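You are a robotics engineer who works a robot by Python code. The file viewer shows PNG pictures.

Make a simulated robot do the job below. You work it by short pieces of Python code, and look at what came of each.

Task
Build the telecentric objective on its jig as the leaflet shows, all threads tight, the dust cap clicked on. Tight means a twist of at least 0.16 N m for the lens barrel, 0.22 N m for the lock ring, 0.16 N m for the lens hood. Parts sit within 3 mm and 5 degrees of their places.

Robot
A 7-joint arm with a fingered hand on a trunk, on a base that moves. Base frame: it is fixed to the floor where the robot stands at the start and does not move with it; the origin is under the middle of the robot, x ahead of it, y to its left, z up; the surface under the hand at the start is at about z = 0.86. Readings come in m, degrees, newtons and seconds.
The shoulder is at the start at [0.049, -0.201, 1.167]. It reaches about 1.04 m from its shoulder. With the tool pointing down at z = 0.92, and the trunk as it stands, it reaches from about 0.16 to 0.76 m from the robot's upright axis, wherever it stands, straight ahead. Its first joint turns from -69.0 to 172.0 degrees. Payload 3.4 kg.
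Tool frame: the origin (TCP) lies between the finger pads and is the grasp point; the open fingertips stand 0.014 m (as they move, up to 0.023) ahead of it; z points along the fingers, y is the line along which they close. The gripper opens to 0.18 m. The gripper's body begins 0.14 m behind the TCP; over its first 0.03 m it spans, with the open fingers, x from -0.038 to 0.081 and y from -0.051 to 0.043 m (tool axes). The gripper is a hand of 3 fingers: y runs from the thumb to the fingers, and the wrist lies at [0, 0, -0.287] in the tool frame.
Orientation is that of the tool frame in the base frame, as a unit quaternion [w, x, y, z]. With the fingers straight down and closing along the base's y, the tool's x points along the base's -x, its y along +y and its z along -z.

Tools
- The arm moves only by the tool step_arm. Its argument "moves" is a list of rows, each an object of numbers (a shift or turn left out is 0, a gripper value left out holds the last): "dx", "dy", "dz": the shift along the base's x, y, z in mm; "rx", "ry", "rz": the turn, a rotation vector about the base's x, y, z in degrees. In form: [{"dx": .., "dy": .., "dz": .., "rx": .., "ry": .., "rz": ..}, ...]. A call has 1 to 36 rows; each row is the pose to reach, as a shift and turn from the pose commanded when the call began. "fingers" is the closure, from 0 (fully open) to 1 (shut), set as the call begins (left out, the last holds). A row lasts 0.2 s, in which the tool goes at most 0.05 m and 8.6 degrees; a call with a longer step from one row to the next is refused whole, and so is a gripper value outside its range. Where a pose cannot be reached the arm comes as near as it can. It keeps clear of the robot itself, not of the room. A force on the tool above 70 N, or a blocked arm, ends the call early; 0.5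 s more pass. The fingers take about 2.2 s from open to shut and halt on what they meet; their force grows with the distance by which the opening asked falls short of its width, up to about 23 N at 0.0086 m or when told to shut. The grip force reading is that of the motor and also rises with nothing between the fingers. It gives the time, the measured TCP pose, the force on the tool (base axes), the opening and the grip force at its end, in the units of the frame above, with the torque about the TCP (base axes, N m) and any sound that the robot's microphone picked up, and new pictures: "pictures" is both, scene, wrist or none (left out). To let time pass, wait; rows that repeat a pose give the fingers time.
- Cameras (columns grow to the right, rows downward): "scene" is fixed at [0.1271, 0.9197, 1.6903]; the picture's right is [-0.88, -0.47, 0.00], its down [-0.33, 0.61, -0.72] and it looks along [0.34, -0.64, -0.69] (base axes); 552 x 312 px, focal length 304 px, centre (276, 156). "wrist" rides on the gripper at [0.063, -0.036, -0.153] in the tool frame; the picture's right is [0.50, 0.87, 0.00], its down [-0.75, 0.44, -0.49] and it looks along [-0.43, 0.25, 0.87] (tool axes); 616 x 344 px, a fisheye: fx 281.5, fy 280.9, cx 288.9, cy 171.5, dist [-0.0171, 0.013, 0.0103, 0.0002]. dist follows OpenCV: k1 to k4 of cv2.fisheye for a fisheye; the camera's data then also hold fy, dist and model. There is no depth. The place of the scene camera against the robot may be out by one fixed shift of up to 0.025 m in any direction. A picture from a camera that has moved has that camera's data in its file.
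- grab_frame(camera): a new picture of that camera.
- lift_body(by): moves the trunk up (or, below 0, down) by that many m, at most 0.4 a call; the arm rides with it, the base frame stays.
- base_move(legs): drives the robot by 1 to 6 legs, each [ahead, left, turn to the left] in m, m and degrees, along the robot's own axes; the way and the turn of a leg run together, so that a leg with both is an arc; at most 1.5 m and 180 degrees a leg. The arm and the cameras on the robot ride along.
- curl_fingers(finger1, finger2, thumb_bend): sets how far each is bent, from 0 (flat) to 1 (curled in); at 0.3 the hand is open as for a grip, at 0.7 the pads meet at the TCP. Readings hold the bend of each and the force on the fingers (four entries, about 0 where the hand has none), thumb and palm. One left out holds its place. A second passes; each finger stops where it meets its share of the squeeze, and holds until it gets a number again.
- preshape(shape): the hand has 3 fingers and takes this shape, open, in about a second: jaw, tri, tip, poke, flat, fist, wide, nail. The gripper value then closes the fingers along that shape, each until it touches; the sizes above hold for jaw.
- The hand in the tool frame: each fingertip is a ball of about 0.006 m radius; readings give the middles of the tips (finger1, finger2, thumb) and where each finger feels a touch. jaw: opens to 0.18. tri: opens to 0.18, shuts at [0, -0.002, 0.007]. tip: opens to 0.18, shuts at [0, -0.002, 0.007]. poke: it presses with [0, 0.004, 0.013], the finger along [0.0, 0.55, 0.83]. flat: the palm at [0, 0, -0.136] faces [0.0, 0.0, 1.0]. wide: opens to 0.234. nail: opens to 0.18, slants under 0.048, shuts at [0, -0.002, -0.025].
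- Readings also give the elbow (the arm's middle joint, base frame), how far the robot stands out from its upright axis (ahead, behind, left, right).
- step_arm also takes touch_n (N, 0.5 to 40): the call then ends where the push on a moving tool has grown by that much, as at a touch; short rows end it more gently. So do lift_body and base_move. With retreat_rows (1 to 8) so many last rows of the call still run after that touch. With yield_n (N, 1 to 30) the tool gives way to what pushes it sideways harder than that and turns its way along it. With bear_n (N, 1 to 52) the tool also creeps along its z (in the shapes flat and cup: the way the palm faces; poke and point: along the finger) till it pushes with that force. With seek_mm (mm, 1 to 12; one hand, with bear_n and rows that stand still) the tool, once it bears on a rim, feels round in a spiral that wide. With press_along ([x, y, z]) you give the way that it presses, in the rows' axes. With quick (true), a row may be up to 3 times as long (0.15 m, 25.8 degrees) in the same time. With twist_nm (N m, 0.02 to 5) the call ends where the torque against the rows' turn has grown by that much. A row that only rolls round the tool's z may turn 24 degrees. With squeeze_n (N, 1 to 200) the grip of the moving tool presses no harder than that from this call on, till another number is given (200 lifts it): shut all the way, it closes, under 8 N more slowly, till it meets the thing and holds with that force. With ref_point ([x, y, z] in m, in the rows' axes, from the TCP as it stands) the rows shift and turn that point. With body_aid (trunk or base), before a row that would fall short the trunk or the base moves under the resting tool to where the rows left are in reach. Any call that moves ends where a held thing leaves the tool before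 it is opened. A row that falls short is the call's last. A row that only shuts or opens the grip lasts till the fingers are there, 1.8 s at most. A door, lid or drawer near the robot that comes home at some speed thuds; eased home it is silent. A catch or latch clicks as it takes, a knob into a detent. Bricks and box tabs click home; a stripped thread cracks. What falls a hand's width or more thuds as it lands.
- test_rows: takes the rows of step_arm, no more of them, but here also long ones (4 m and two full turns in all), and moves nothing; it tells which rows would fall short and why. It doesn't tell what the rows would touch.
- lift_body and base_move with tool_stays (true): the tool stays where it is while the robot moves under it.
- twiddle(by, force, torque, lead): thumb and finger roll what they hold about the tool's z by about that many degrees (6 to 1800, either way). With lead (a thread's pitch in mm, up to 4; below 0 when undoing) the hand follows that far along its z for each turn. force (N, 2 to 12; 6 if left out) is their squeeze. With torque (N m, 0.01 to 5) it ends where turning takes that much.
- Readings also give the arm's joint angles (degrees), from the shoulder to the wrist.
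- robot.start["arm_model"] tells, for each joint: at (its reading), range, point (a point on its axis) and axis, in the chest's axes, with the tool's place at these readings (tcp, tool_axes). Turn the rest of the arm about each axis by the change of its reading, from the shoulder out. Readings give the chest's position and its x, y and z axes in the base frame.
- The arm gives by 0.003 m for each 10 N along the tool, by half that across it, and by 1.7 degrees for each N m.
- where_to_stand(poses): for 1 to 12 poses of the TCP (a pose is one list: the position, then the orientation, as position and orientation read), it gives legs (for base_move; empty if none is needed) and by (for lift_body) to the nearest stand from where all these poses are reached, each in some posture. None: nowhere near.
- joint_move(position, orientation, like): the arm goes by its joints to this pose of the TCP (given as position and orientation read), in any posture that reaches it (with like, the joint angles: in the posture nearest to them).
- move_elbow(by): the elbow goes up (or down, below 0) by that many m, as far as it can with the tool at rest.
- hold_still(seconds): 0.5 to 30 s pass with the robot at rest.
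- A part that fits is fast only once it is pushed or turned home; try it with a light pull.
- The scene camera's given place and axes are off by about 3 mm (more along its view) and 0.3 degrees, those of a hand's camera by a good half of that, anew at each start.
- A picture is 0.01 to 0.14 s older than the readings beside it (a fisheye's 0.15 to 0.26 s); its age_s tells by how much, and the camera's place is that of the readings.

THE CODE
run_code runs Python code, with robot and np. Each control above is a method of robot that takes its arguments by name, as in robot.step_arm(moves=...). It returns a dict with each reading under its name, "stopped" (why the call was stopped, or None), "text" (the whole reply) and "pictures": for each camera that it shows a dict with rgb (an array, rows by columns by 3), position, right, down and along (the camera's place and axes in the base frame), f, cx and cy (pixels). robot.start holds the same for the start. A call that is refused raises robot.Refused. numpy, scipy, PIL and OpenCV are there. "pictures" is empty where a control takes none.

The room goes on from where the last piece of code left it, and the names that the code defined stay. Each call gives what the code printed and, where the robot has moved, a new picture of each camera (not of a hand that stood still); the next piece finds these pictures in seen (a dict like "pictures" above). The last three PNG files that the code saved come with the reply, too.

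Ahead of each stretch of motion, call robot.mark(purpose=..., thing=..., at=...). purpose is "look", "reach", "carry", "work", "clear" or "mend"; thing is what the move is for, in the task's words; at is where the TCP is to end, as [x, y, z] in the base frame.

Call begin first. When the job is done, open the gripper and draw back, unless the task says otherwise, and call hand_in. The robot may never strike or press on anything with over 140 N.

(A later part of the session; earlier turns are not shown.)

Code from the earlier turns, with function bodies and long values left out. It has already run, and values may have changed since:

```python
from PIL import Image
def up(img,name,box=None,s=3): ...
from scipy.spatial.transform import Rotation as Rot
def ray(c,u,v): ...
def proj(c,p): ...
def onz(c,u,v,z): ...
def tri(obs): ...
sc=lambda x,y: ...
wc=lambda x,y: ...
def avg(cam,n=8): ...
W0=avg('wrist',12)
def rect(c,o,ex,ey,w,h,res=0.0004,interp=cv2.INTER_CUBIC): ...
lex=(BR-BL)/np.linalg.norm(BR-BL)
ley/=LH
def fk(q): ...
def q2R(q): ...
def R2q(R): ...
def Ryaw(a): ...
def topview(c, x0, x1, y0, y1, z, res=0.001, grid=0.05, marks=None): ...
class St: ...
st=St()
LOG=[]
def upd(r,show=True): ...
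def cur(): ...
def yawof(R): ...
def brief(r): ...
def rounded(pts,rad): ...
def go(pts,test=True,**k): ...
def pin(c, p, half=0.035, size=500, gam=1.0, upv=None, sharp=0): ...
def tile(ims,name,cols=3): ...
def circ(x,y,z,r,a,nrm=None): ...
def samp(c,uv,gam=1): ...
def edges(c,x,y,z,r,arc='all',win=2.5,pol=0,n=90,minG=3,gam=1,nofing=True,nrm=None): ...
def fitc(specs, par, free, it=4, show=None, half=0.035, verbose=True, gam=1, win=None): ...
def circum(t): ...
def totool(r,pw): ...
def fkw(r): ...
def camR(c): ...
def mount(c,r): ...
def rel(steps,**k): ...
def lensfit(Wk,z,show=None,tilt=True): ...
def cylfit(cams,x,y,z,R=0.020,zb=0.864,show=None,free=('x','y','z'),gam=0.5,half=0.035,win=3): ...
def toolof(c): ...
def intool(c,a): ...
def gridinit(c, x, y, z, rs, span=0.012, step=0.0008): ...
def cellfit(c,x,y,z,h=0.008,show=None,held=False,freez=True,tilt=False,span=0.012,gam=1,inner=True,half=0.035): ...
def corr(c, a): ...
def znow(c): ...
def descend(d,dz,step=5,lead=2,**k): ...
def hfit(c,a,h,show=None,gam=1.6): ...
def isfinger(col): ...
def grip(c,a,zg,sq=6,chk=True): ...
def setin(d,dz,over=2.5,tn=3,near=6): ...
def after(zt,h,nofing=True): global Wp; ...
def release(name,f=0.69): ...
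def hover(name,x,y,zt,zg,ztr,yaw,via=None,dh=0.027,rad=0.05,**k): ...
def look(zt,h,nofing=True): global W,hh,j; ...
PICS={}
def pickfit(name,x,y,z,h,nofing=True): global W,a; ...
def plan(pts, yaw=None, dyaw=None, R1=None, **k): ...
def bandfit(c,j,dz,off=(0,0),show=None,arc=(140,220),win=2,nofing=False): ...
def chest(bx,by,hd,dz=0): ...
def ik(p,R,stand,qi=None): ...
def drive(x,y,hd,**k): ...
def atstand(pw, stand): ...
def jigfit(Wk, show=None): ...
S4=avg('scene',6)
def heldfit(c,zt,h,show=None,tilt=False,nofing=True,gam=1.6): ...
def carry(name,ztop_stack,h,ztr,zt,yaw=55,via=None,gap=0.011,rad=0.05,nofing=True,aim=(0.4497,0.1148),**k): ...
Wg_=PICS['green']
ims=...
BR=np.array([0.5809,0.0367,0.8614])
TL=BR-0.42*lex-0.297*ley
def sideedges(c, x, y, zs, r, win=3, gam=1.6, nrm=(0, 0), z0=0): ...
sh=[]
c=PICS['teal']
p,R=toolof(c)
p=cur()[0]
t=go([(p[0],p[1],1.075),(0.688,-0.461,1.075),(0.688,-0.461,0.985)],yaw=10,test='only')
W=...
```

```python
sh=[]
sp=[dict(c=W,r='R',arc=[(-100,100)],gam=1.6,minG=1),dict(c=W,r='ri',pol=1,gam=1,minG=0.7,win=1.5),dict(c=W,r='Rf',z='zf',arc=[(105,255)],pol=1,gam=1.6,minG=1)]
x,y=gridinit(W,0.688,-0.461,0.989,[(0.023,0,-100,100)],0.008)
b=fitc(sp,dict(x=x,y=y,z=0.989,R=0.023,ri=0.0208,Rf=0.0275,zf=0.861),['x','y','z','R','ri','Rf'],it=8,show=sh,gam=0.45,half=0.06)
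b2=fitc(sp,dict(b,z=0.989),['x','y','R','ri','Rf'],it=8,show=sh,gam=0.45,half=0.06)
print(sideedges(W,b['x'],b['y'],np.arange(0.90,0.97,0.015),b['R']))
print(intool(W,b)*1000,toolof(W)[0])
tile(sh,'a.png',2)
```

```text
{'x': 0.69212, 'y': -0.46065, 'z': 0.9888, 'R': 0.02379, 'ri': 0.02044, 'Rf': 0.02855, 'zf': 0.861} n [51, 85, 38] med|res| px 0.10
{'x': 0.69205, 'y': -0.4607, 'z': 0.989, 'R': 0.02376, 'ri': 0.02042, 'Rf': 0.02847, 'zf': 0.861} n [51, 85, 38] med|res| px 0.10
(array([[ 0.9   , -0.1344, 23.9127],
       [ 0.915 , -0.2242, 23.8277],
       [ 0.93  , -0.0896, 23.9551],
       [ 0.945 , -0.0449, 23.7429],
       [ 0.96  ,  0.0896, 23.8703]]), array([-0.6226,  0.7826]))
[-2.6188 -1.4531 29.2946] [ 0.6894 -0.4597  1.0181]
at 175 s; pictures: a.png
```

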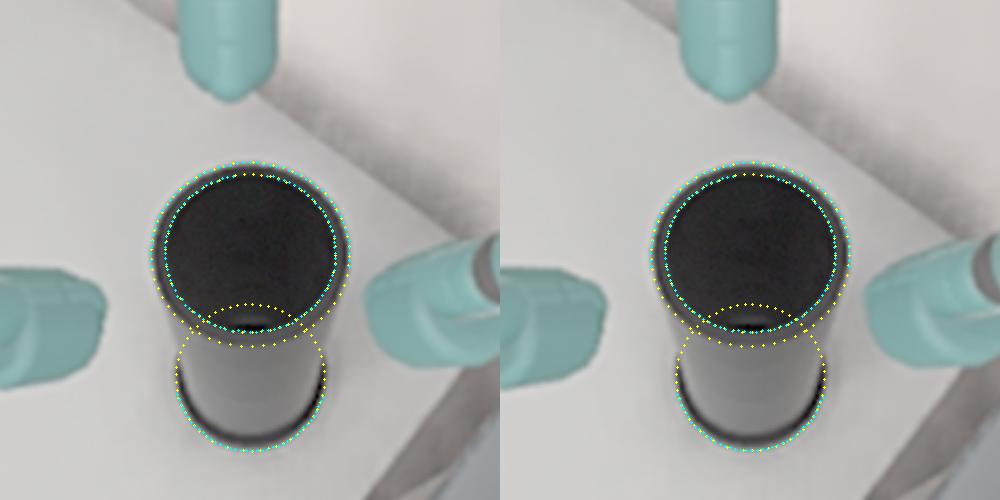

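```python
BR_,BRI,BRF,BL=0.0238,0.02044,0.0285,0.128
def barrelfit(c,zt,show=None,x0=None,verbose=True):
    p,R=toolof(c);g=p+R@np.array([0,0.001,zt])
    x,y=gridinit(c,g[0],g[1],g[2],[(BR_,0,-90,-30),(BR_,0,30,90),(BRI,0,0,360)],0.007,0.0004)
    sp=[dict(c=c,r='R',arc=[(-95,-25),(30,95)],gam=1.6,minG=1),dict(c=c,r='ri',pol=1,gam=1,minG=0.7,win=1.5)]
    a=fitc(sp,dict(x=x,y=y,z=g[2],R=BR_,ri=BRI),['x','y','z'],it=6,verbose=False)
    a0=fitc(sp,dict(a,z=g[2]),['x','y'],it=5,verbose=False,show=show,gam=0.5)
    zf=g[2]-BL
    x,y=gridinit(c,a0['x'],a0['y'],zf,[(BRF,0,115,245)],0.006,0.0004)
    f=fitc([dict(c=c,r='R',arc=[(110,250)],pol=1,gam=1.6,minG=1)],dict(x=x,y=y,z=zf,R=BRF),['x','y'],it=6,verbose=False,show=show,gam=0.5,half=0.05)
    lean=np.array([f['x']-a0['x'],f['y']-a0['y']])*1000
    if verbose: print('top(scale)',intool(c,a)*1000,'top',intool(c,a0)*1000,'foot',intool(c,f)*1000,'| base: top',np.array([a0['x'],a0['y'],a0['z']]),'foot',np.array([f['x'],f['y'],f['z']]),'foot-top mm',lean)
    return a0,f
d=corr(W,b);print(d)
r=descend(d,(0.984-znow(W))*1000,touch_n=3.5)
Wg=avg('wrist',4);sh=[]
a0,f=barrelfit(Wg,toolof(Wg)[0][2]-0.9888,sh)
if np.hypot(*intool(Wg,a0)[:2])<0.005:
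    upd(robot.step_arm(moves=[{}],fingers=1.0,squeeze_n=8))
    Wg=avg('wrist',6);ZT=toolof(Wg)[0][2]-0.9888
    a0,f=barrelfit(Wg,ZT,sh)
tile(sh,'a.png',4)
```

```text
[ 2.1399 -1.5949]
t 176.4 stop None p [ 0.6902 -0.4616  0.9846] yaw 10.4 tilt [-0.35  0.08] F [0.5, 0.9, -0.1] T [0.0, 0.0, 0.04] w 0.0625 g 0.1
   q [108.2, 56.8, -93.4, 51.4, -89.4, 100.0, 74.0] ff [0.0, 0.1, 0.0, 0.1, 0.1, 0.1] tips [[0.0321, 0.0191, 0.0078], [-0.0323, 0.0188, 0.0065], [-0.0003, -0.0365, 0.0066]]
   | joints allow a turn about the tool's z of: [100.0, -240.0]
top(scale) [-0.7404  0.0694 -2.5091] top [ 0.7108 -0.8435 -5.1448] foot [ -1.0336  -0.6427 122.8487] | base: top [ 0.6899 -0.4613  0.9888] foot [ 0.6908 -0.4605  0.8608] foot-top mm [0.9164 0.7532]
t 177.9 stop None p [ 0.6898 -0.4608  0.9841] yaw 10.3 tilt [-0.35  0.08] F [-1.0, 0.2, 0.3] T [0.01, -0.02, -0.04] w 0.0448 g 8.1
   q [108.2, 56.8, -93.4, 51.4, -89.4, 100.0, 74.0] ff [6.1, 6.7, 0.0, 0.0, 6.9, 0.1] tips [[0.0221, 0.0129, 0.0075], [-0.0252, 0.015, 0.0071], [0.0, -0.0279, 0.0073]]
   | mean force: [0.1, 0.03, 0.12]
   | touch: [[0.019, 0.01, 0.0078], [-0.0221, 0.0123, 0.0077], [-0.0007, -0.0239, 0.0064]]
   | joints allow a turn about the tool's z of: [100.0, -240.0]
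top(scale) [-0.824   0.0762 -5.321 ] top [-0.6767 -0.0141 -5.656 ] foot [ -1.5354  -0.5579 122.3401] | base: top [ 0.6912 -0.4604  0.9888] foot [ 0.6914 -0.4606  0.8608] foot-top mm [ 0.1642 -0.1378]
at 178 s; pictures: scene, wrist, a.png
```

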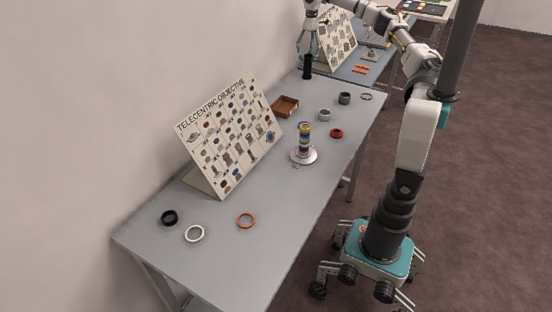

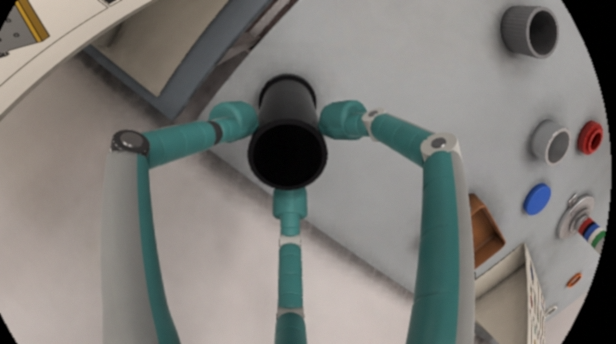

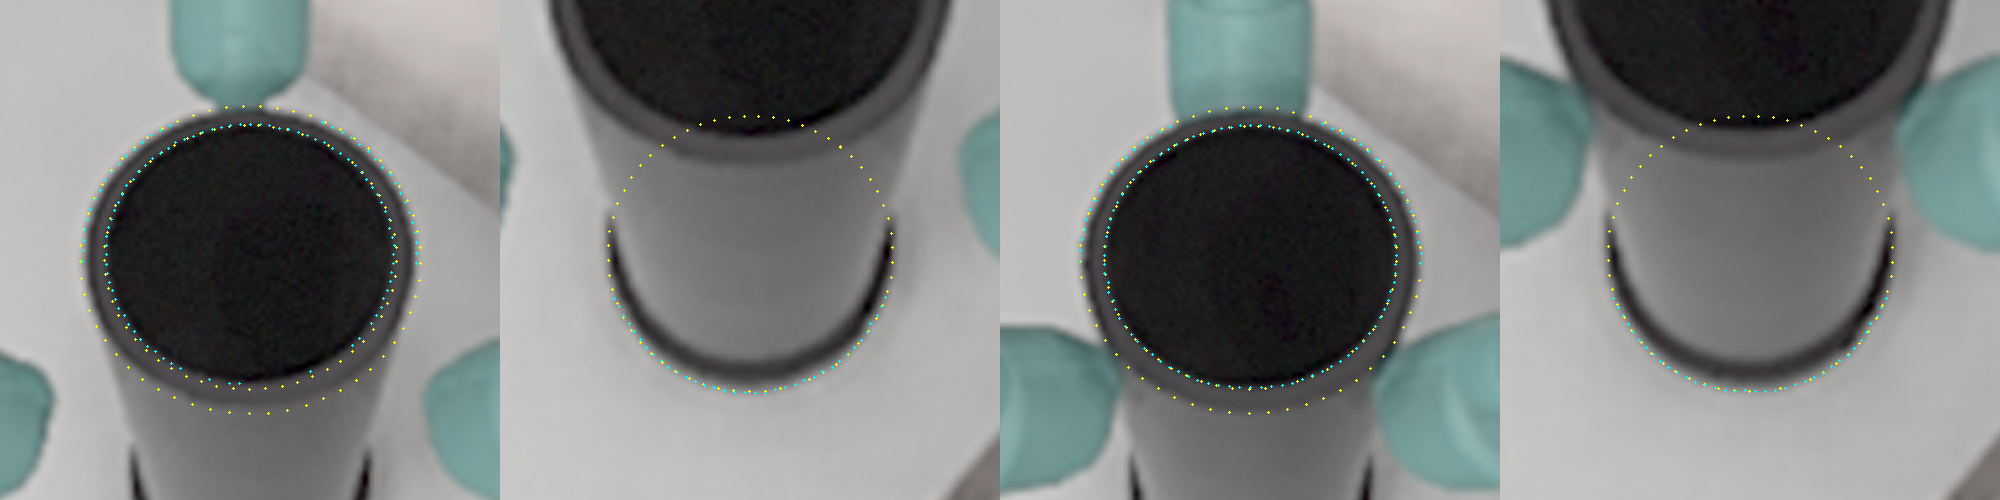

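```python
def plan2(pts,dyaw,n=36,rad=0.06,r0=2,w=8.45):
    p0,R0=cur();path=rounded([p0]+list(pts),rad);s=np.r_[0,np.cumsum(np.linalg.norm(np.diff(path,axis=0),axis=1))];L=s[-1]
    t=np.arange(1,n+1)/n;a=0.15;vm=1/(1-a);u=np.where(t<a,vm*t*t/(2*a),np.where(t>1-a,1-vm*(1-t)**2/(2*a),vm*(t-a/2)))
    P=np.stack([np.interp(u*L,s,path[:,k]) for k in range(3)],1)
    wt=np.ones(n);wt[:r0]=0;wt[r0]=0.5;wt[-1]=0.4;wt[-2]=0.8;ang=np.cumsum(wt)/wt.sum()*dyaw
    assert np.abs(np.diff(ang)).max()<=w,np.abs(np.diff(ang)).max()
    y0=yawof(R0);Ra=Rot.from_euler('z',dyaw,degrees=True).as_matrix()@R0;tl=Rot.from_matrix(Ryaw(y0+dyaw)@Ra.T).as_rotvec()*0.8
    rows=[]
    for Pk,ak,tk in zip(P,ang,t):
        d=(Pk-p0)*1000;rv=np.degrees((Rot.from_rotvec(tl*ak/dyaw)*Rot.from_euler('z',ak,degrees=True)).as_rotvec())
        rows.append(dict(dx=round(float(d[0]),2),dy=round(float(d[1]),2),dz=round(float(d[2]),2),rx=round(float(rv[0]),3),ry=round(float(rv[1]),3),rz=round(float(rv[2]),3)))
    return rows
p=cur()[0]
HX,HY=0.4497+0.020,0.1148-0.024
rows=plan2([(p[0],p[1],1.06),(0.56,-0.28,1.15),(HX,HY,1.152)],268,r0=2)
t=robot.test_rows(moves=rows);print(t['text'])
if t['text'].startswith('every'):
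    robot.mark(purpose='carry',thing='lens barrel',at=[0.4497,0.1148,1.008])
    r=upd(robot.step_arm(moves=rows));r=upd(robot.hold_still(seconds=0.5))
    W=avg('wrist',10);PICS['b1']=W;sh=[]
    ZT=-0.0055;a0,f=barrelfit(W,ZT,sh)
    sh.append(pin(W,(0.4497,0.1148,1.0),0.06,gam=0.7,sharp=1)[0]);tile(sh,'a.png',3)
```

```text
would fall short: row 25, 26, 27, 28, 29, 30, 31, 32, 33, 34, 35, 36 (row 25: joint 3, 7 at its end (1 is at the shoulder); short by 0.008 m and 117.0 degrees; another posture of the arm reaches the last pose; with body_aid the robot looks for a place from which the rows are in reach)
fingertips at the last pose, as now bent (base frame): [[0.48, 0.114, 1.145], [0.488, 0.068, 1.145], [0.442, 0.086, 1.145]]
at 178 s; pictures: scene, wrist
```

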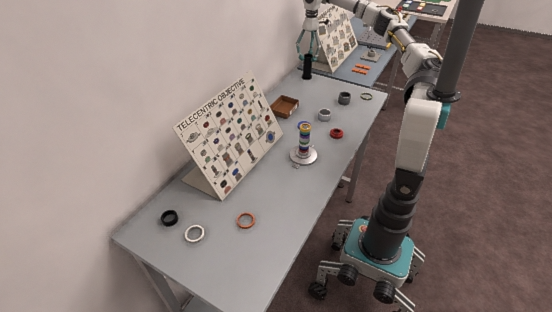

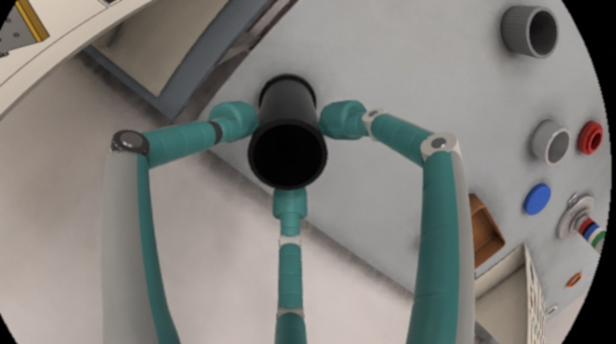

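```python
def unwrap(rows):
    prev=np.zeros(3);out=[]
    for r in rows:
        v=np.array([r.get('rx',0),r.get('ry',0),r.get('rz',0)]);n=np.linalg.norm(v)
        if n>1e-6:
            c=[v*(1+360*k/n) for k in (-1,0,1)];v=min(c,key=lambda x:np.linalg.norm(x-prev))
        prev=v;out.append(dict(r,rx=round(float(v[0]),3),ry=round(float(v[1]),3),rz=round(float(v[2]),3)))
    return out
rows=unwrap(rows);print(rows[22:27],rows[-1])
t=robot.test_rows(moves=rows);print(t['text'])
if t['text'].startswith('every'):
    robot.mark(purpose='carry',thing='lens barrel',at=[0.4497,0.1148,1.008])
    r=upd(robot.step_arm(moves=rows));r=upd(robot.hold_still(seconds=0.5))
    W=avg('wrist',10);PICS['b1']=W;sh=[]
    ZT=-0.0055;a0,f=barrelfit(W,ZT,sh)
    sh.append(pin(W,(0.4497,0.1148,1.0),0.06,gam=0.7,sharp=1)[0]);tile(sh,'a.png',3)
```

```text
[{'dx': -165.77, 'dy': 328.5, 'dz': 166.7, 'rx': 0.043, 'ry': 0.264, 'rz': 168.012}, {'dx': -171.04, 'dy': 350.16, 'dz': 166.81, 'rx': 0.068, 'ry': 0.285, 'rz': 176.208}, {'dx': -176.32, 'dy': 371.82, 'dz': 166.93, 'rx': 0.097, 'ry': 0.307, 'rz': 184.403}, {'dx': -181.59, 'dy': 393.48, 'dz': 167.05, 'rx': 0.13, 'ry': 0.328, 'rz': 192.599}, {'dx': -186.87, 'dy': 415.14, 'dz': 167.16, 'rx': 0.168, 'ry': 0.349, 'rz': 200.795}] {'dx': -220.1, 'dy': 551.6, 'dz': 167.9, 'rx': 0.81, 'ry': 0.481, 'rz': 267.999}
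every row is in reach
fingertips at the last pose, as now bent (base frame): [[0.48, 0.114, 1.145], [0.488, 0.068, 1.145], [0.442, 0.086, 1.145]]
t 185.7 stop None p [0.4702 0.0906 1.1525] yaw -81.8 tilt [-0.05 -0.41] F [-0.7, -0.1, -1.5] T [0.03, -0.03, -0.04] w 0.0446 g 8.3
   q [125.5, 19.8, -86.9, 92.9, -60.7, 101.5, -111.4] ff [6.5, 7.4, 0.0, 0.1, 6.3, 0.0] tips [[0.0221, 0.0129, 0.0075], [-0.0256, 0.016, 0.008], [0.0, -0.0279, 0.0073]]
   | touch: [[0.0188, 0.0106, 0.0066], [-0.0209, 0.0134, 0.0079], [-0.0007, -0.0238, 0.0066]]
   | joints allow a turn about the tool's z of: [320.0, -60.0]
t 186.2 stop None p [0.4701 0.0906 1.1527] yaw -81.8 tilt [-0.14 -0.33] F [0.6, 0.4, -2.0] T [-0.01, -0.05, 0.01] w 0.0446 g 8.2
   q [125.5, 19.8, -86.9, 92.9, -60.7, 101.4, -111.4] ff [6.4, 7.6, 0.0, 0.0, 6.4, 0.1] tips [[0.0221, 0.0129, 0.0075], [-0.0256, 0.016, 0.008], [0.0, -0.0279, 0.0073]]
   | mean force: [0.13, -0.11, -1.64]
   | touch: [[0.0182, 0.0116, 0.0067], [-0.0214, 0.0122, 0.0069], [-0.001, -0.0243, 0.0075]]
top(scale) [-0.8356  0.4563 -5.4254] top [-0.8019  0.4393 -5.4953] foot [ -1.4217  -0.7454 122.5124] | base: top [0.4702 0.0889 1.1575] foot [0.4687 0.0876 1.0295] foot-top mm [-1.459  -1.2777]
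at 186 s; pictures: scene, wrist, a.png
```

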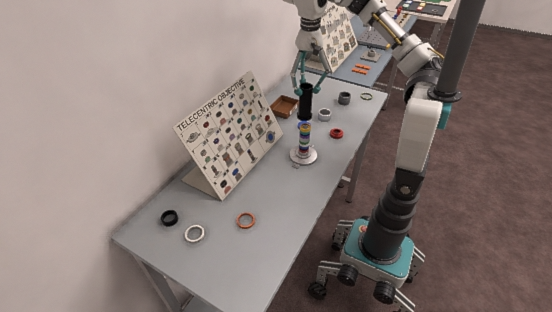

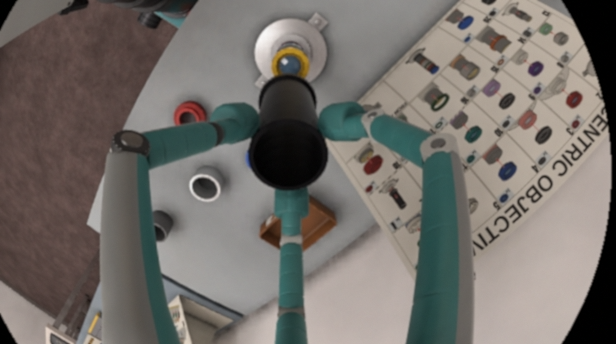

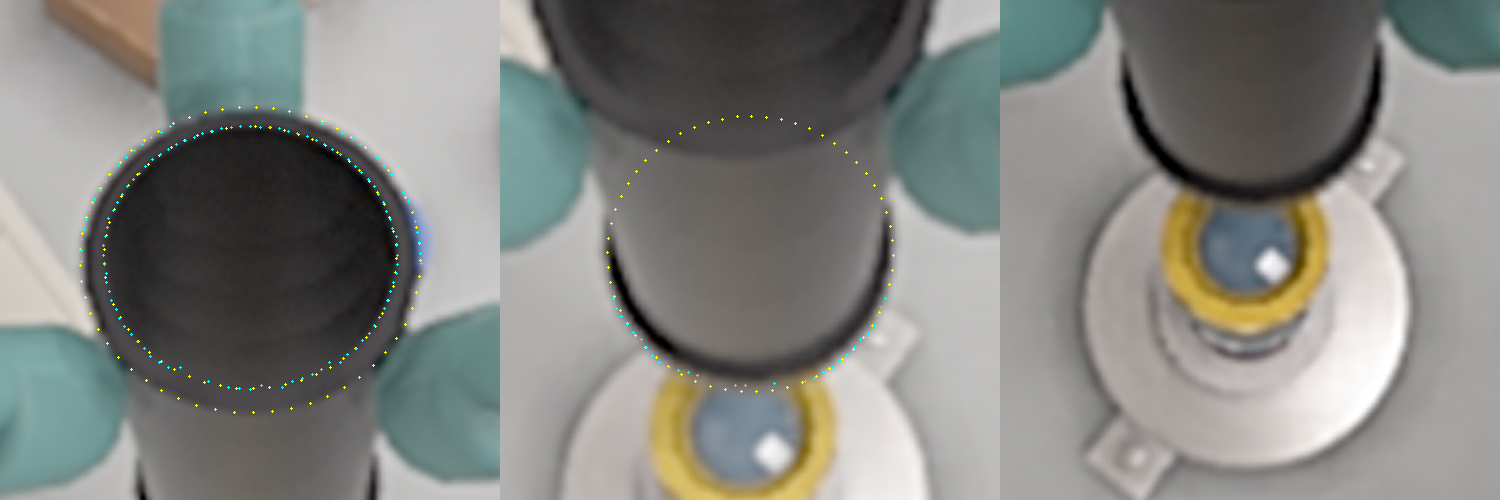

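```python
sh=[]
def jigfit2(c,show=None,arc=[(60,300)],freez=True,x=0.4492,y=0.1155,z=0.8695):
    x,y=gridinit(c,x,y,z,[(0.055,0,100,260)],0.006,0.0006)
    return fitc([dict(c=c,r='R',arc=arc,win=2.5)],dict(x=x,y=y,z=z,R=0.055),['x','y']+(['z'] if freez else []),it=7,show=show,half=0.07)
j=jigfit2(W,sh);j0=jigfit2(W,None,freez=False)
x,y=gridinit(W,0.4497,0.1148,1.0087,[(0.02,0,70,290),(0.0151,0,80,280)],0.006,0.0004)
yl=fitc([dict(c=W,r='R',arc=[(55,305)],gam=1.6),dict(c=W,r='ri',pol=1,arc=[(60,300)],gam=1.6,win=1.2)],dict(x=x,y=y,z=1.0087,R=0.02,ri=0.0151),['x','y'],it=6,show=sh)
print('yellow - jig',(yl['x']-j0['x'])*1000,(yl['y']-j0['y'])*1000,' yellow - foot',(yl['x']-f['x'])*1000,(yl['y']-f['y'])*1000)
print('cam tilt',np.degrees(toolof(W)[1][:2,2]),'fk tilt',np.degrees(fkw(st.r)[1][:2,2]))
for r in LOG[-12:]: print(np.degrees(q2R(r['orientation'])[:2,2]).round(2),np.degrees(fkw(r)[1][:2,2]).round(2))
print(sideedges(W,a0['x'],a0['y'],np.arange(1.05,1.12,0.015),BR_))
tile(sh,'a.png',2)
```

```text
{'x': 0.45056, 'y': 0.11596, 'z': 0.86779, 'R': 0.055} n [61] med|res| px 0.10
{'x': 0.45058, 'y': 0.11586, 'z': 0.8695, 'R': 0.055} n [61] med|res| px 0.10
{'x': 0.45093, 'y': 0.11502, 'z': 1.0087, 'R': 0.02, 'ri': 0.0151} n [62, 61] med|res| px 0.20
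yellow - jig 0.3478895014368266 -0.843197551867389  yellow - foot -17.7723209529127 27.401618766240713
cam tilt [-0.168  -0.2213] fk tilt [ 0.0716 -0.393 ]
[ 0.05 -0.1 ] [ 0.34 -0.2 ]
[ 0.04 -0.11] [ 0.07 -0.29]
[ 0.04 -0.11] [-0.   -0.35]
[ 0.04 -0.11] [ 0.03 -0.25]
[-0.05  0.1 ] [ 0.28 -0.04]
[-0.05  0.1 ] [ 0.17 -0.07]
[-0.05  0.1 ] [ 0.17 -0.12]
[-0.35  0.08] [-0.21 -0.15]
[-0.35  0.08] [-0.15 -0.17]
[-0.35  0.08] [-0.16 -0.16]
[-0.05 -0.41] [ 0.04 -0.5 ]
[-0.14 -0.33] [ 0.07 -0.39]
(array([[ 1.05  , -1.3216, 25.5524],
       [ 1.065 , -0.8962, 23.8814],
       [ 1.08  , -0.0447, 24.1812],
       [ 1.095 ,  3.1381, 23.7574],
       [ 1.11  , -0.    , 22.2542]]), array([0.7972, 0.6037]))
at 186 s; pictures: a.png
```

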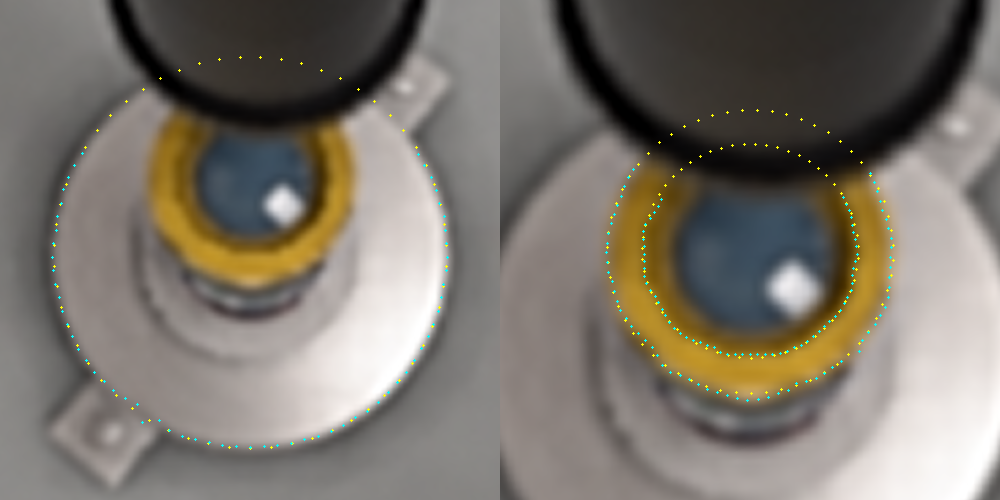

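```python
def rel6(steps,**k):
    return upd(robot.step_arm(moves=[dict(zip(('dx','dy','dz','rx','ry','rz'),map(float,s))) for s in steps],**k))
e=[0.08,0.3,0.6,0.85,0.97,1,1,1,1,1];ez=[0,0.03,0.15,0.4,0.7,0.92,1,1,1,1]
r=rel6([(-19.1*u,26.1*u,-13.5*w,0.573*u,-0.654*u,0) for u,w in zip(e,ez)])
W=avg('wrist',10);PICS['b2']=W;sh=[]
a0,f=barrelfit(W,ZT,sh);j0=jigfit2(W,sh,arc=[(95,265)],freez=False);j=jigfit2(W,None,arc=[(95,265)])
print('foot - jig',(f['x']-j0['x'])*1000,(f['y']-j0['y'])*1000,'top - jig',(a0['x']-j0['x'])*1000,(a0['y']-j0['y'])*1000,np.degrees(toolof(W)[1][:2,2]))
S5=avg('scene',10)
sh.append(pin(S5,(0.441,0.102,1.02),0.07,gam=0.7,sharp=0.3)[0]);tile(sh,'a.png',4)
```

```text
t 188.3 stop None p [0.4501 0.1173 1.1387] yaw -81.8 tilt [0.46 0.36] F [0.1, 0.1, -2.4] T [-0.01, 0.0, -0.03] w 0.0447 g 8.1
   q [125.1, 17.0, -86.5, 95.1, -61.0, 98.7, -106.9] ff [6.5, 8.0, 0.0, 0.0, 7.0, 0.1] tips [[0.0221, 0.0129, 0.0075], [-0.025, 0.0153, 0.0073], [0.0, -0.0279, 0.0073]]
   | mean force: [0.11, -0.27, -2.18]
   | touch: [[0.0193, 0.0112, 0.0067], [-0.0218, 0.0125, 0.0069], [-0.0014, -0.0243, 0.0068]]
   | joints allow a turn about the tool's z of: [320.0, -70.0]
top(scale) [-0.6295  0.2966 -5.7028] top [-0.7194  0.3462 -5.5068] foot [ -1.7704  -0.6677 122.4882] | base: top [0.4499 0.1146 1.1439] foot [0.4502 0.1138 1.0159] foot-top mm [ 0.2964 -0.8761]
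{'x': 0.44941, 'y': 0.11444, 'z': 0.8695, 'R': 0.055} n [43] med|res| px 0.11
{'x': 0.4494, 'y': 0.11444, 'z': 0.87014, 'R': 0.055} n [43] med|res| px 0.11
foot - jig 0.7390760805650598 -0.6687609764750024 top - jig 0.44263061094723666 0.20732773307910457 [0.515  0.1381]
at 188 s; pictures: scene, wrist, a.png
```

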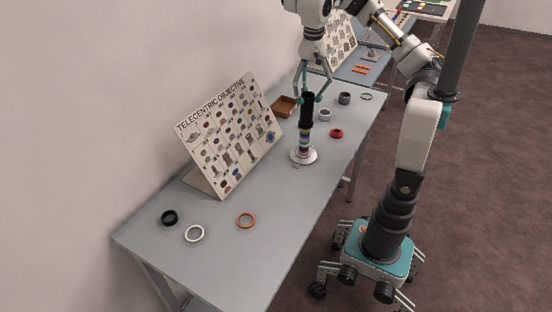

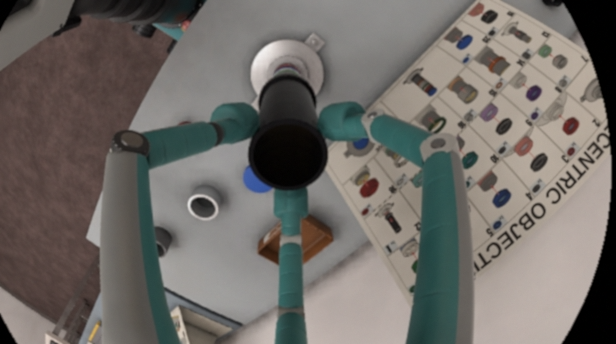

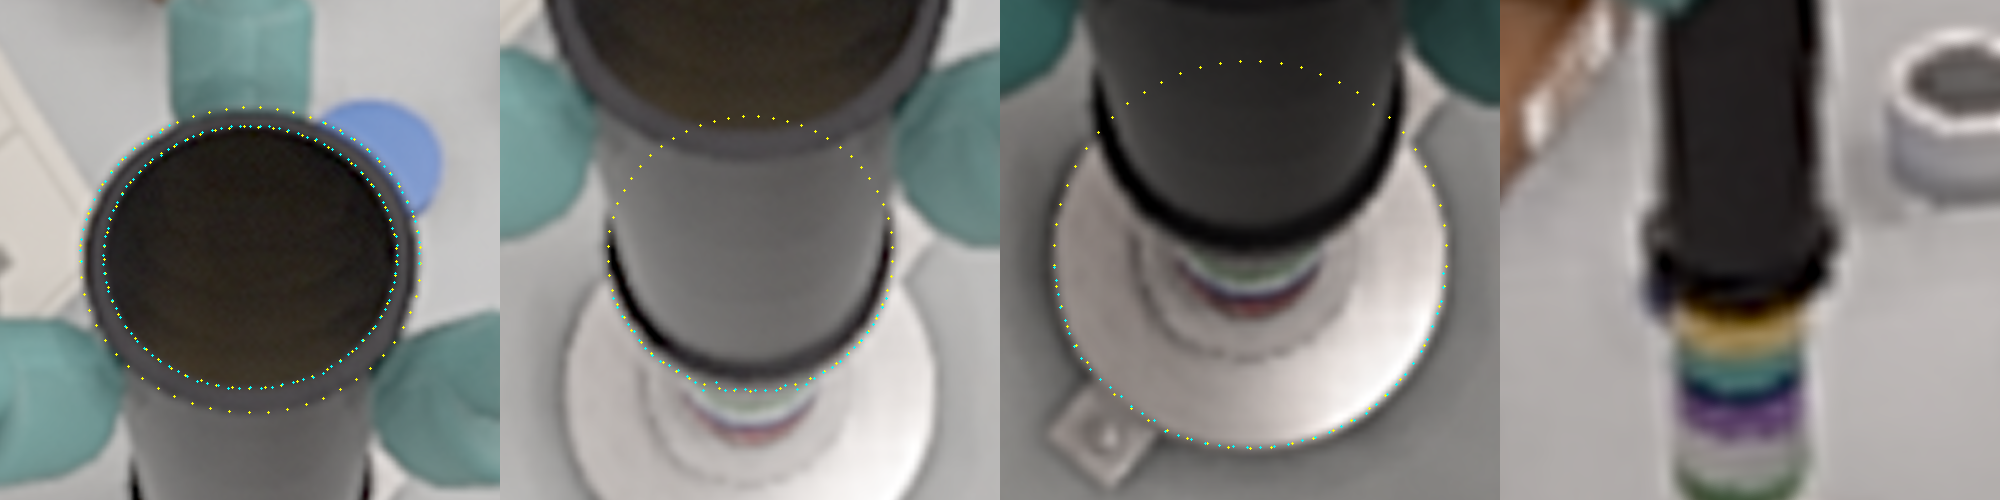

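```python
zs=[-2,-4,-5.5,-7,-8.5,-10,-11.5,-13,-15,-17.5,-20,-22.5,-25,-27.5,-30,-32.5,-35,-37.5,-40,-40,-40,-40]
r=rel([(-0.25*min(1,(i+1)/2),0,z) for i,z in enumerate(zs)],touch_n=3)
def bcheck():
    global W,a0,f,j0
    W=avg('wrist',8);sh=[]
    a0,f=barrelfit(W,ZT,sh);j0=jigfit2(W,sh,arc=[(105,255)],freez=False)
    print('foot - jig',(f['x']-j0['x'])*1000,(f['y']-j0['y'])*1000,'top - jig',(a0['x']-j0['x'])*1000,(a0['y']-j0['y'])*1000,np.degrees(toolof(W)[1][:2,2]))
    S5=avg('scene',6)
    sh.append(pin(S5,(0.441,0.102,0.5*(0.87+f['z'])+0.02),0.09,gam=0.7,sharp=0.3)[0]);tile(sh,'a.png',4)
bcheck()
```

```text
t 192.9 stop None p [0.45   0.117  1.1001] yaw -81.8 tilt [0.46 0.36] F [0.2, 0.1, -1.7] T [-0.01, 0.01, 0.0] w 0.0448 g 8.4
   q [122.9, 17.7, -88.7, 98.9, -63.2, 95.0, -105.5] ff [6.5, 8.2, 0.1, 0.0, 7.2, 0.0] tips [[0.0221, 0.0129, 0.0075], [-0.025, 0.0153, 0.0073], [0.0, -0.0279, 0.0073]]
   | mean force: [0.23, 0.02, -1.63]
   | touch: [[0.0189, 0.0112, 0.0066], [-0.0223, 0.0134, 0.007], [-0.0011, -0.0237, 0.0069]]
   | joints allow a turn about the tool's z of: [320.0, -70.0]
top(scale) [-0.7612  0.2558 -5.6639] top [-0.8361  0.2916 -5.5085] foot [ -2.02    -0.5754 122.4866] | base: top [0.4503 0.1138 1.1048] foot [0.4508 0.113  0.9768] foot-top mm [ 0.4375 -0.8374]
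{'x': 0.45039, 'y': 0.11506, 'z': 0.8695, 'R': 0.055} n [38] med|res| px 0.19
foot - jig 0.37439397424077203 -2.0583923146517416 top - jig -0.06308922018682939 -1.221014566131537 [0.5053 0.2045]
at 193 s; pictures: scene, wrist, a.png
```

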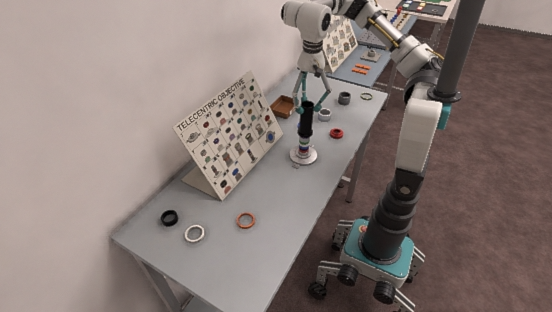

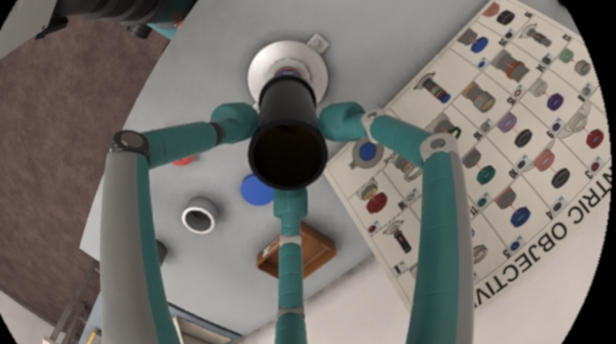

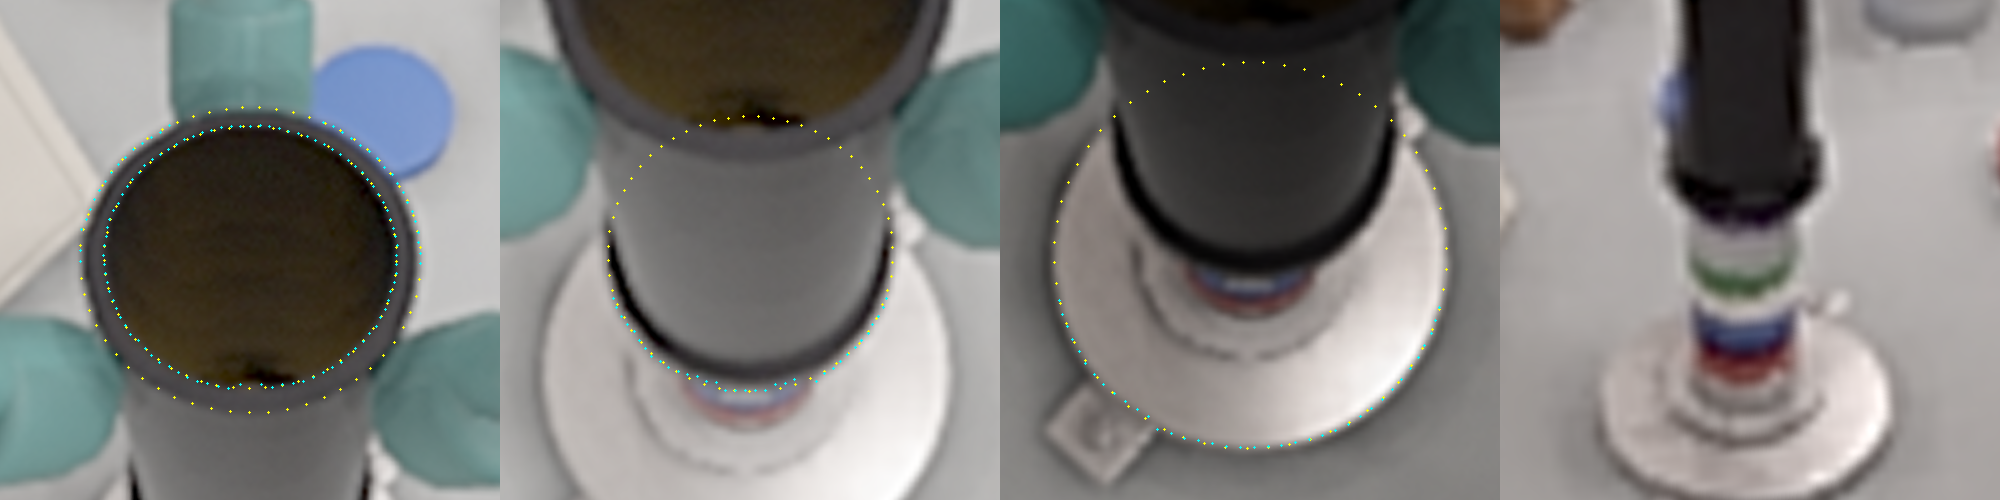

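```python
n=20
steps=[(0,1.3*min(1,(i+1)/6),-70*(i+1)/n,0.25*min(1,(i+1)/8),0.15*min(1,(i+1)/8),0) for i in range(n)]
r=rel6(steps+[steps[-1]]*3,touch_n=3)
bcheck()
```

```text
t 198.2 stop None p [0.4502 0.1187 1.0298] yaw -81.8 tilt [0.12 0.66] F [0.4, -0.7, -1.7] T [0.0, 0.0, 0.0] w 0.0453 g 7.8
   q [117.5, 18.3, -92.2, 103.8, -68.9, 89.1, -103.1] ff [6.4, 8.1, 0.0, 0.0, 7.2, 0.1] tips [[0.0221, 0.0129, 0.0075], [-0.025, 0.0153, 0.0073], [0.0, -0.0279, 0.0073]]
   | mean force: [-0.32, -0.22, -2.04]
   | touch: [[0.0189, 0.0113, 0.0075], [-0.0219, 0.0138, 0.0074], [-0.001, -0.024, 0.0065]]
   | joints allow a turn about the tool's z of: [320.0, -70.0]
top(scale) [-0.8357  0.2891 -5.3006] top [-0.7093  0.2259 -5.512 ] foot [ -2.596   -0.9355 122.4706] | base: top [0.4504 0.1161 1.0348] foot [0.4499 0.1156 0.9068] foot-top mm [-0.4469 -0.505 ]
{'x': 0.45002, 'y': 0.11557, 'z': 0.8695, 'R': 0.055} n [38] med|res| px 0.11
foot - jig -0.07941076448220175 0.060223495021188844 top - jig 0.36746514605678904 0.5652080077351296 [0.1948 0.6837]
at 198 s; pictures: scene, wrist, a.png
```

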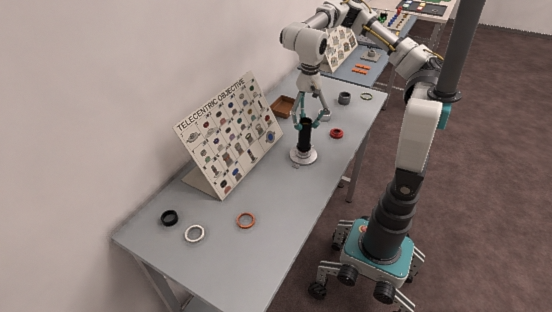

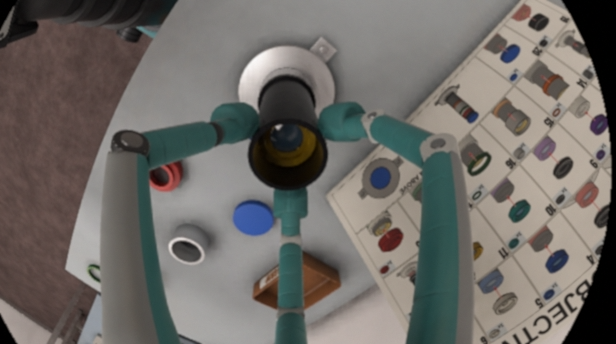

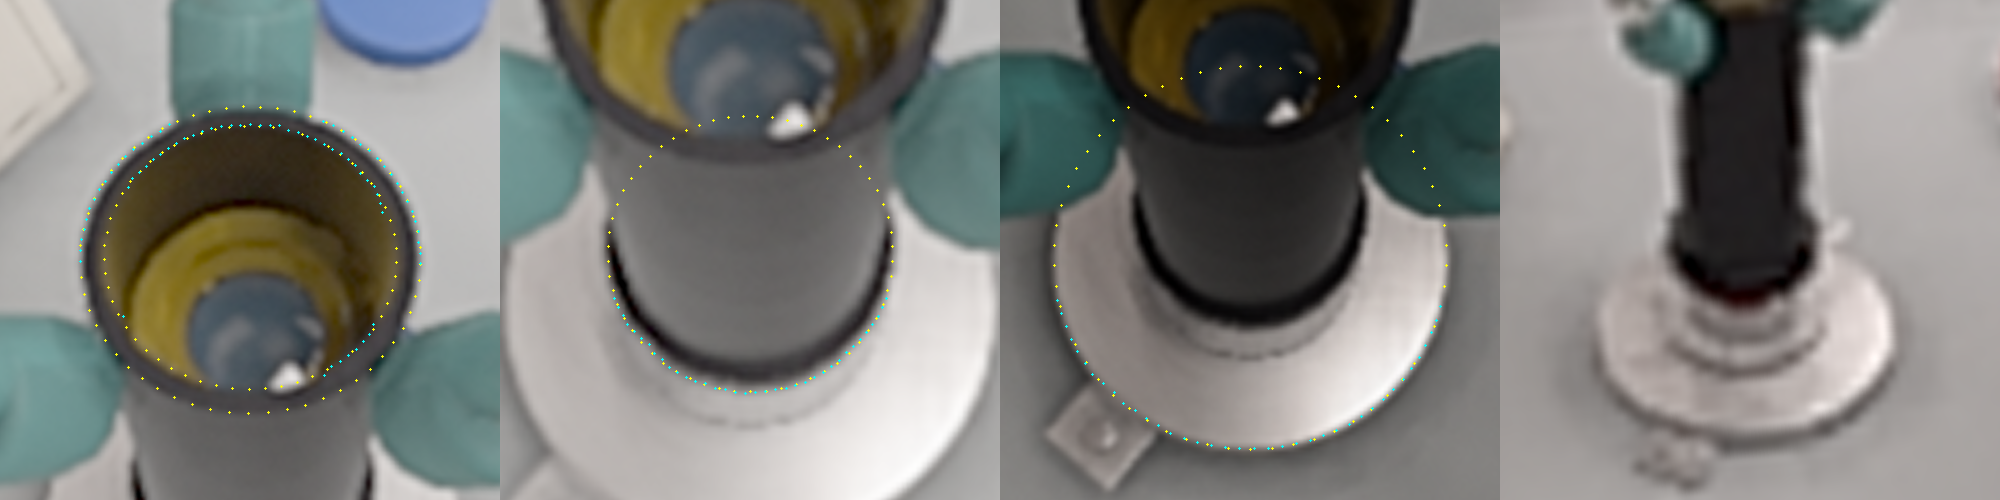

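```python
zs=[-3,-6,-9,-11.5,-13.5]+list(np.arange(-15,-30,-1.5))
r=rel([(-0.15*min(1,(i+1)/2),-0.25*min(1,(i+1)/2),z) for i,z in enumerate(zs)],touch_n=3.5)
bcheck()
```

```text
t 201.2 stop stopped in row 12: the force on the tool changed by as much as was asked; the commanded pose now lies on the row's line, as far along as the tool got p [0.4522 0.1179 1.0077] yaw -82.0 tilt [0.19 0.74] F [-1.4, 2.5, -2.5] T [0.0, 0.06, 0.0] w 0.0458 g 8.2
   q [115.6, 18.4, -93.2, 105.0, -71.0, 87.6, -102.4] ff [7.1, 7.1, 0.1, 0.1, 8.1, 0.0] tips [[0.022, 0.0122, 0.0079], [-0.025, 0.0153, 0.0073], [0.0004, -0.0285, 0.0068]]
   | touch: [[0.0187, 0.0098, 0.007], [-0.0206, 0.0123, 0.0072], [-0.0013, -0.025, 0.0071]]
   | joints allow a turn about the tool's z of: [310.0, -70.0]
   | stopped in row 12: the force on the tool changed by as much as was asked; the commanded pose now lies on the row's line, as far along as the tool got
top(scale) [ 1.9809 -1.9594 -9.8867] top [-0.4414 -0.1673 -5.5108] foot [ -2.4415  -1.542  122.4696] | base: top [0.45   0.1169 1.0119] foot [0.4494 0.1162 0.8839] foot-top mm [-0.6312 -0.6847]
{'x': 0.45055, 'y': 0.11617, 'z': 0.8695, 'R': 0.055} n [38] med|res| px 0.10
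foot - jig -1.1553043633545923 0.014808520187495344 top - jig -0.5240731359201223 0.6995471300885181 [0.2004 0.6666]
at 201 s; pictures: scene, wrist, a.png
```

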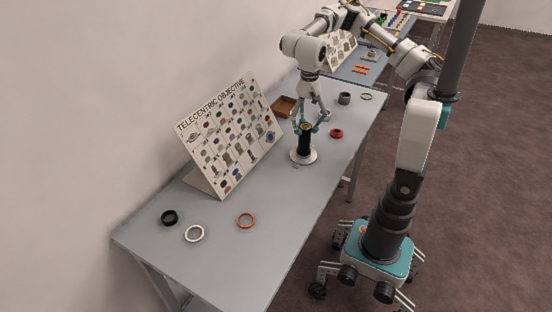

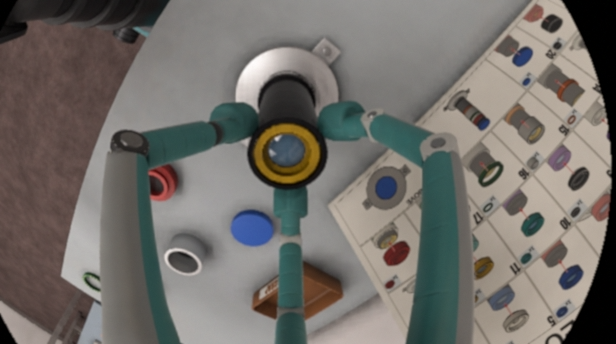

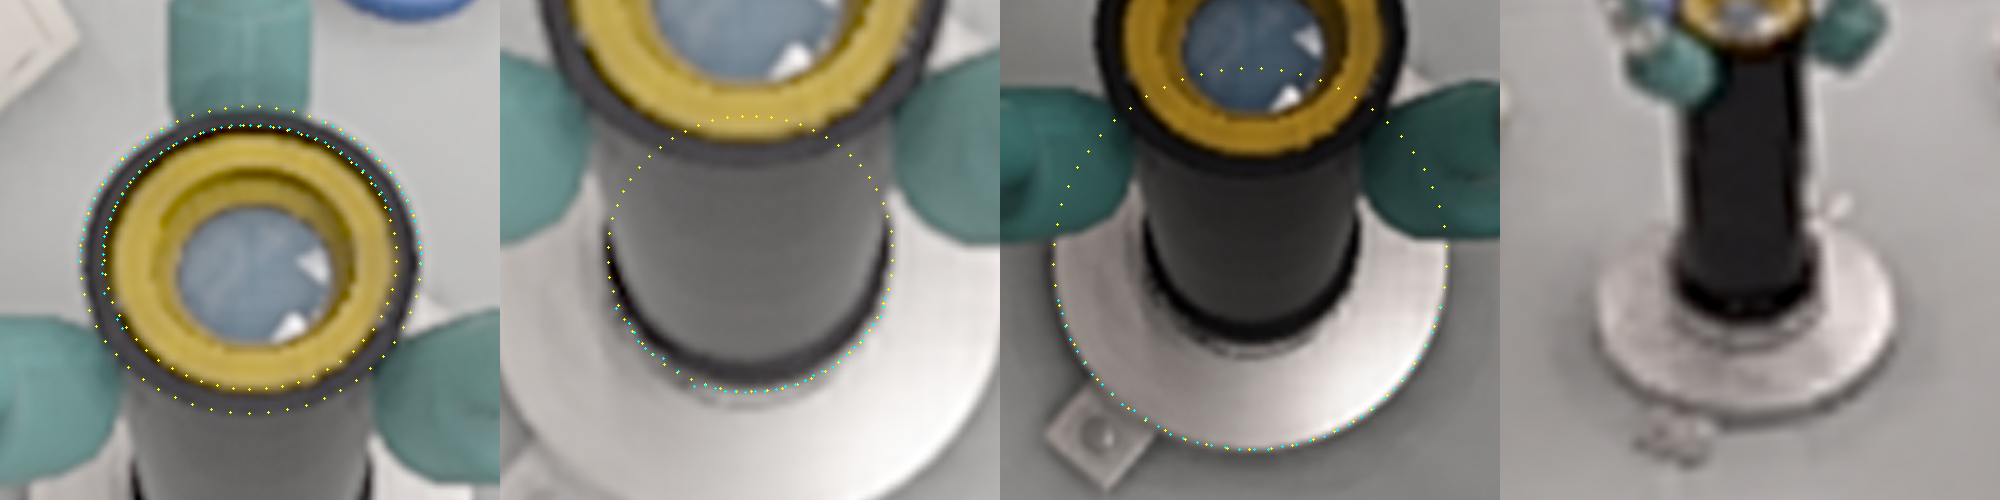

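```python
def screw(total,step,ref,shift=(0,0),**k):
    n=int(np.ceil(abs(total)/step));ang=np.linspace(0,total,n+1)[1:]
    rows=[dict(dx=float(shift[0]*min(1,(i+1)/3)),dy=float(shift[1]*min(1,(i+1)/3)),rz=float(-a)) for i,a in enumerate(ang)]
    R=cur()[1];rp=R@np.array([ref[0],ref[1],0.007])
    return upd(robot.step_arm(moves=rows,ref_point=[float(x) for x in rp],**k))
p=cur()[0];robot.mark(purpose='work',thing='lens barrel',at=[float(p[0]),float(p[1]),1.004])
r=screw(245,7,(-0.0013,-0.0007),shift=(-0.4,0.6),bear_n=3,twist_nm=0.11,squeeze_n=6)
print(r['text'][-300:])
W=avg('wrist',6);print(toolof(W)[0]);up(W['rgb'],'a.png',(180,30,400,230),4)
```

```text
t 208.8 stop None p [0.4486 0.1155 1.0062] yaw 33.5 tilt [-0.79  0.24] F [-1.6, -1.2, 1.0] T [-0.01, -0.02, 0.06] w 0.0461 g 5.7
   q [140.2, 12.9, -121.6, 106.6, -48.6, 65.1, 127.8] ff [5.2, 5.4, 0.1, 0.0, 5.5, 0.0] tips [[0.0232, 0.0115, 0.0069], [-0.0245, 0.0146, 0.0069], [0.0004, -0.0285, 0.0068]]
   | touch: [[0.0191, 0.0105, 0.0065], [-0.0215, 0.012, 0.0068], [-0.0009, -0.0254, 0.0068]]
   | joints allow a turn about the tool's z of: [70.0, -310.0]
 about the tool's z of: [70.0, -310.0]
trunk travel left (down, up): [-0.277, 0.266]
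robot x, y, heading: [0.0542, 0.0531, 0.2]
stands out: [0.512, 0.277, 0.257, 0.336]
chest position: [0.0866, 0.0471, 1.1696]
chest axes: [[0.9953, -0.0001, -0.0971], [0.0003, 1.0, 0.0026], [0.0971, -0.0027, 0.9953]]
[0.4486 0.1157 1.0069]
at 209 s; pictures: scene, wrist, a.png
```

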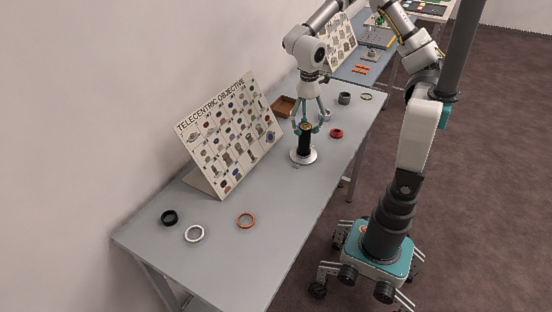

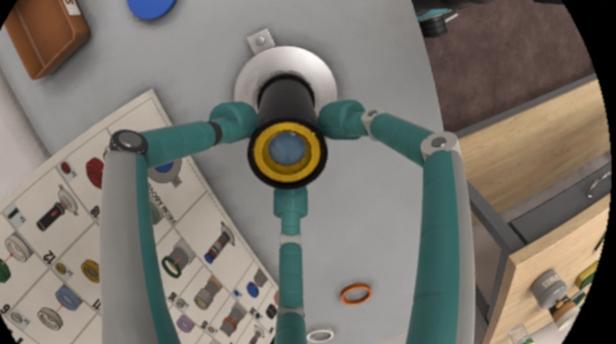

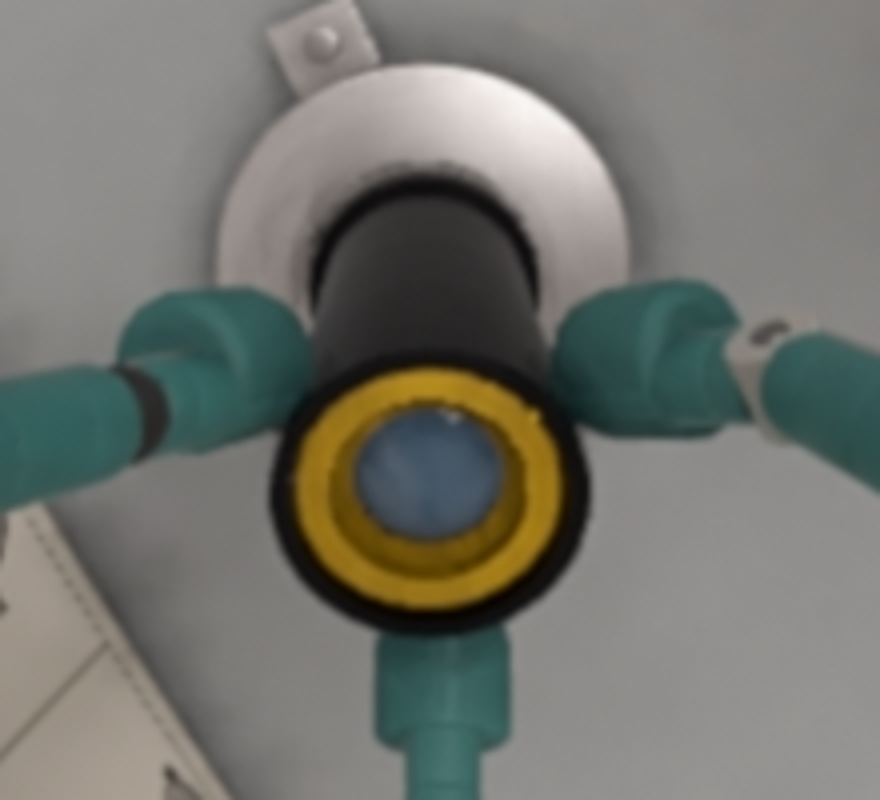

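```python
r=screw(56,4,(-0.0013,-0.0009),shift=(-0.4,-0.3),bear_n=3,twist_nm=0.16)
W=avg('wrist',6);print(toolof(W)[0]);up(W['rgb'],'a.png',(180,30,400,230),4)
```

```text
t 212.2 stop None p [0.4483 0.1165 1.0056] yaw -22.6 tilt [-0.36  0.54] F [-1.8, 1.3, 0.3] T [-0.02, 0.03, 0.05] w 0.0454 g 6.0
   q [150.4, 7.6, -133.0, 109.0, -36.1, 55.8, 173.8] ff [5.3, 5.2, 0.1, 0.0, 5.7, 0.0] tips [[0.0224, 0.0129, 0.0073], [-0.0258, 0.0145, 0.006], [-0.0003, -0.0279, 0.0066]]
   | touch: [[0.0187, 0.0115, 0.006], [-0.0216, 0.012, 0.0061], [-0.0009, -0.0239, 0.0069]]
   | joints allow a turn about the tool's z of: [10.0, -360.0]
[0.4484 0.1166 1.0055]
at 212 s; pictures: scene, wrist, a.png
```

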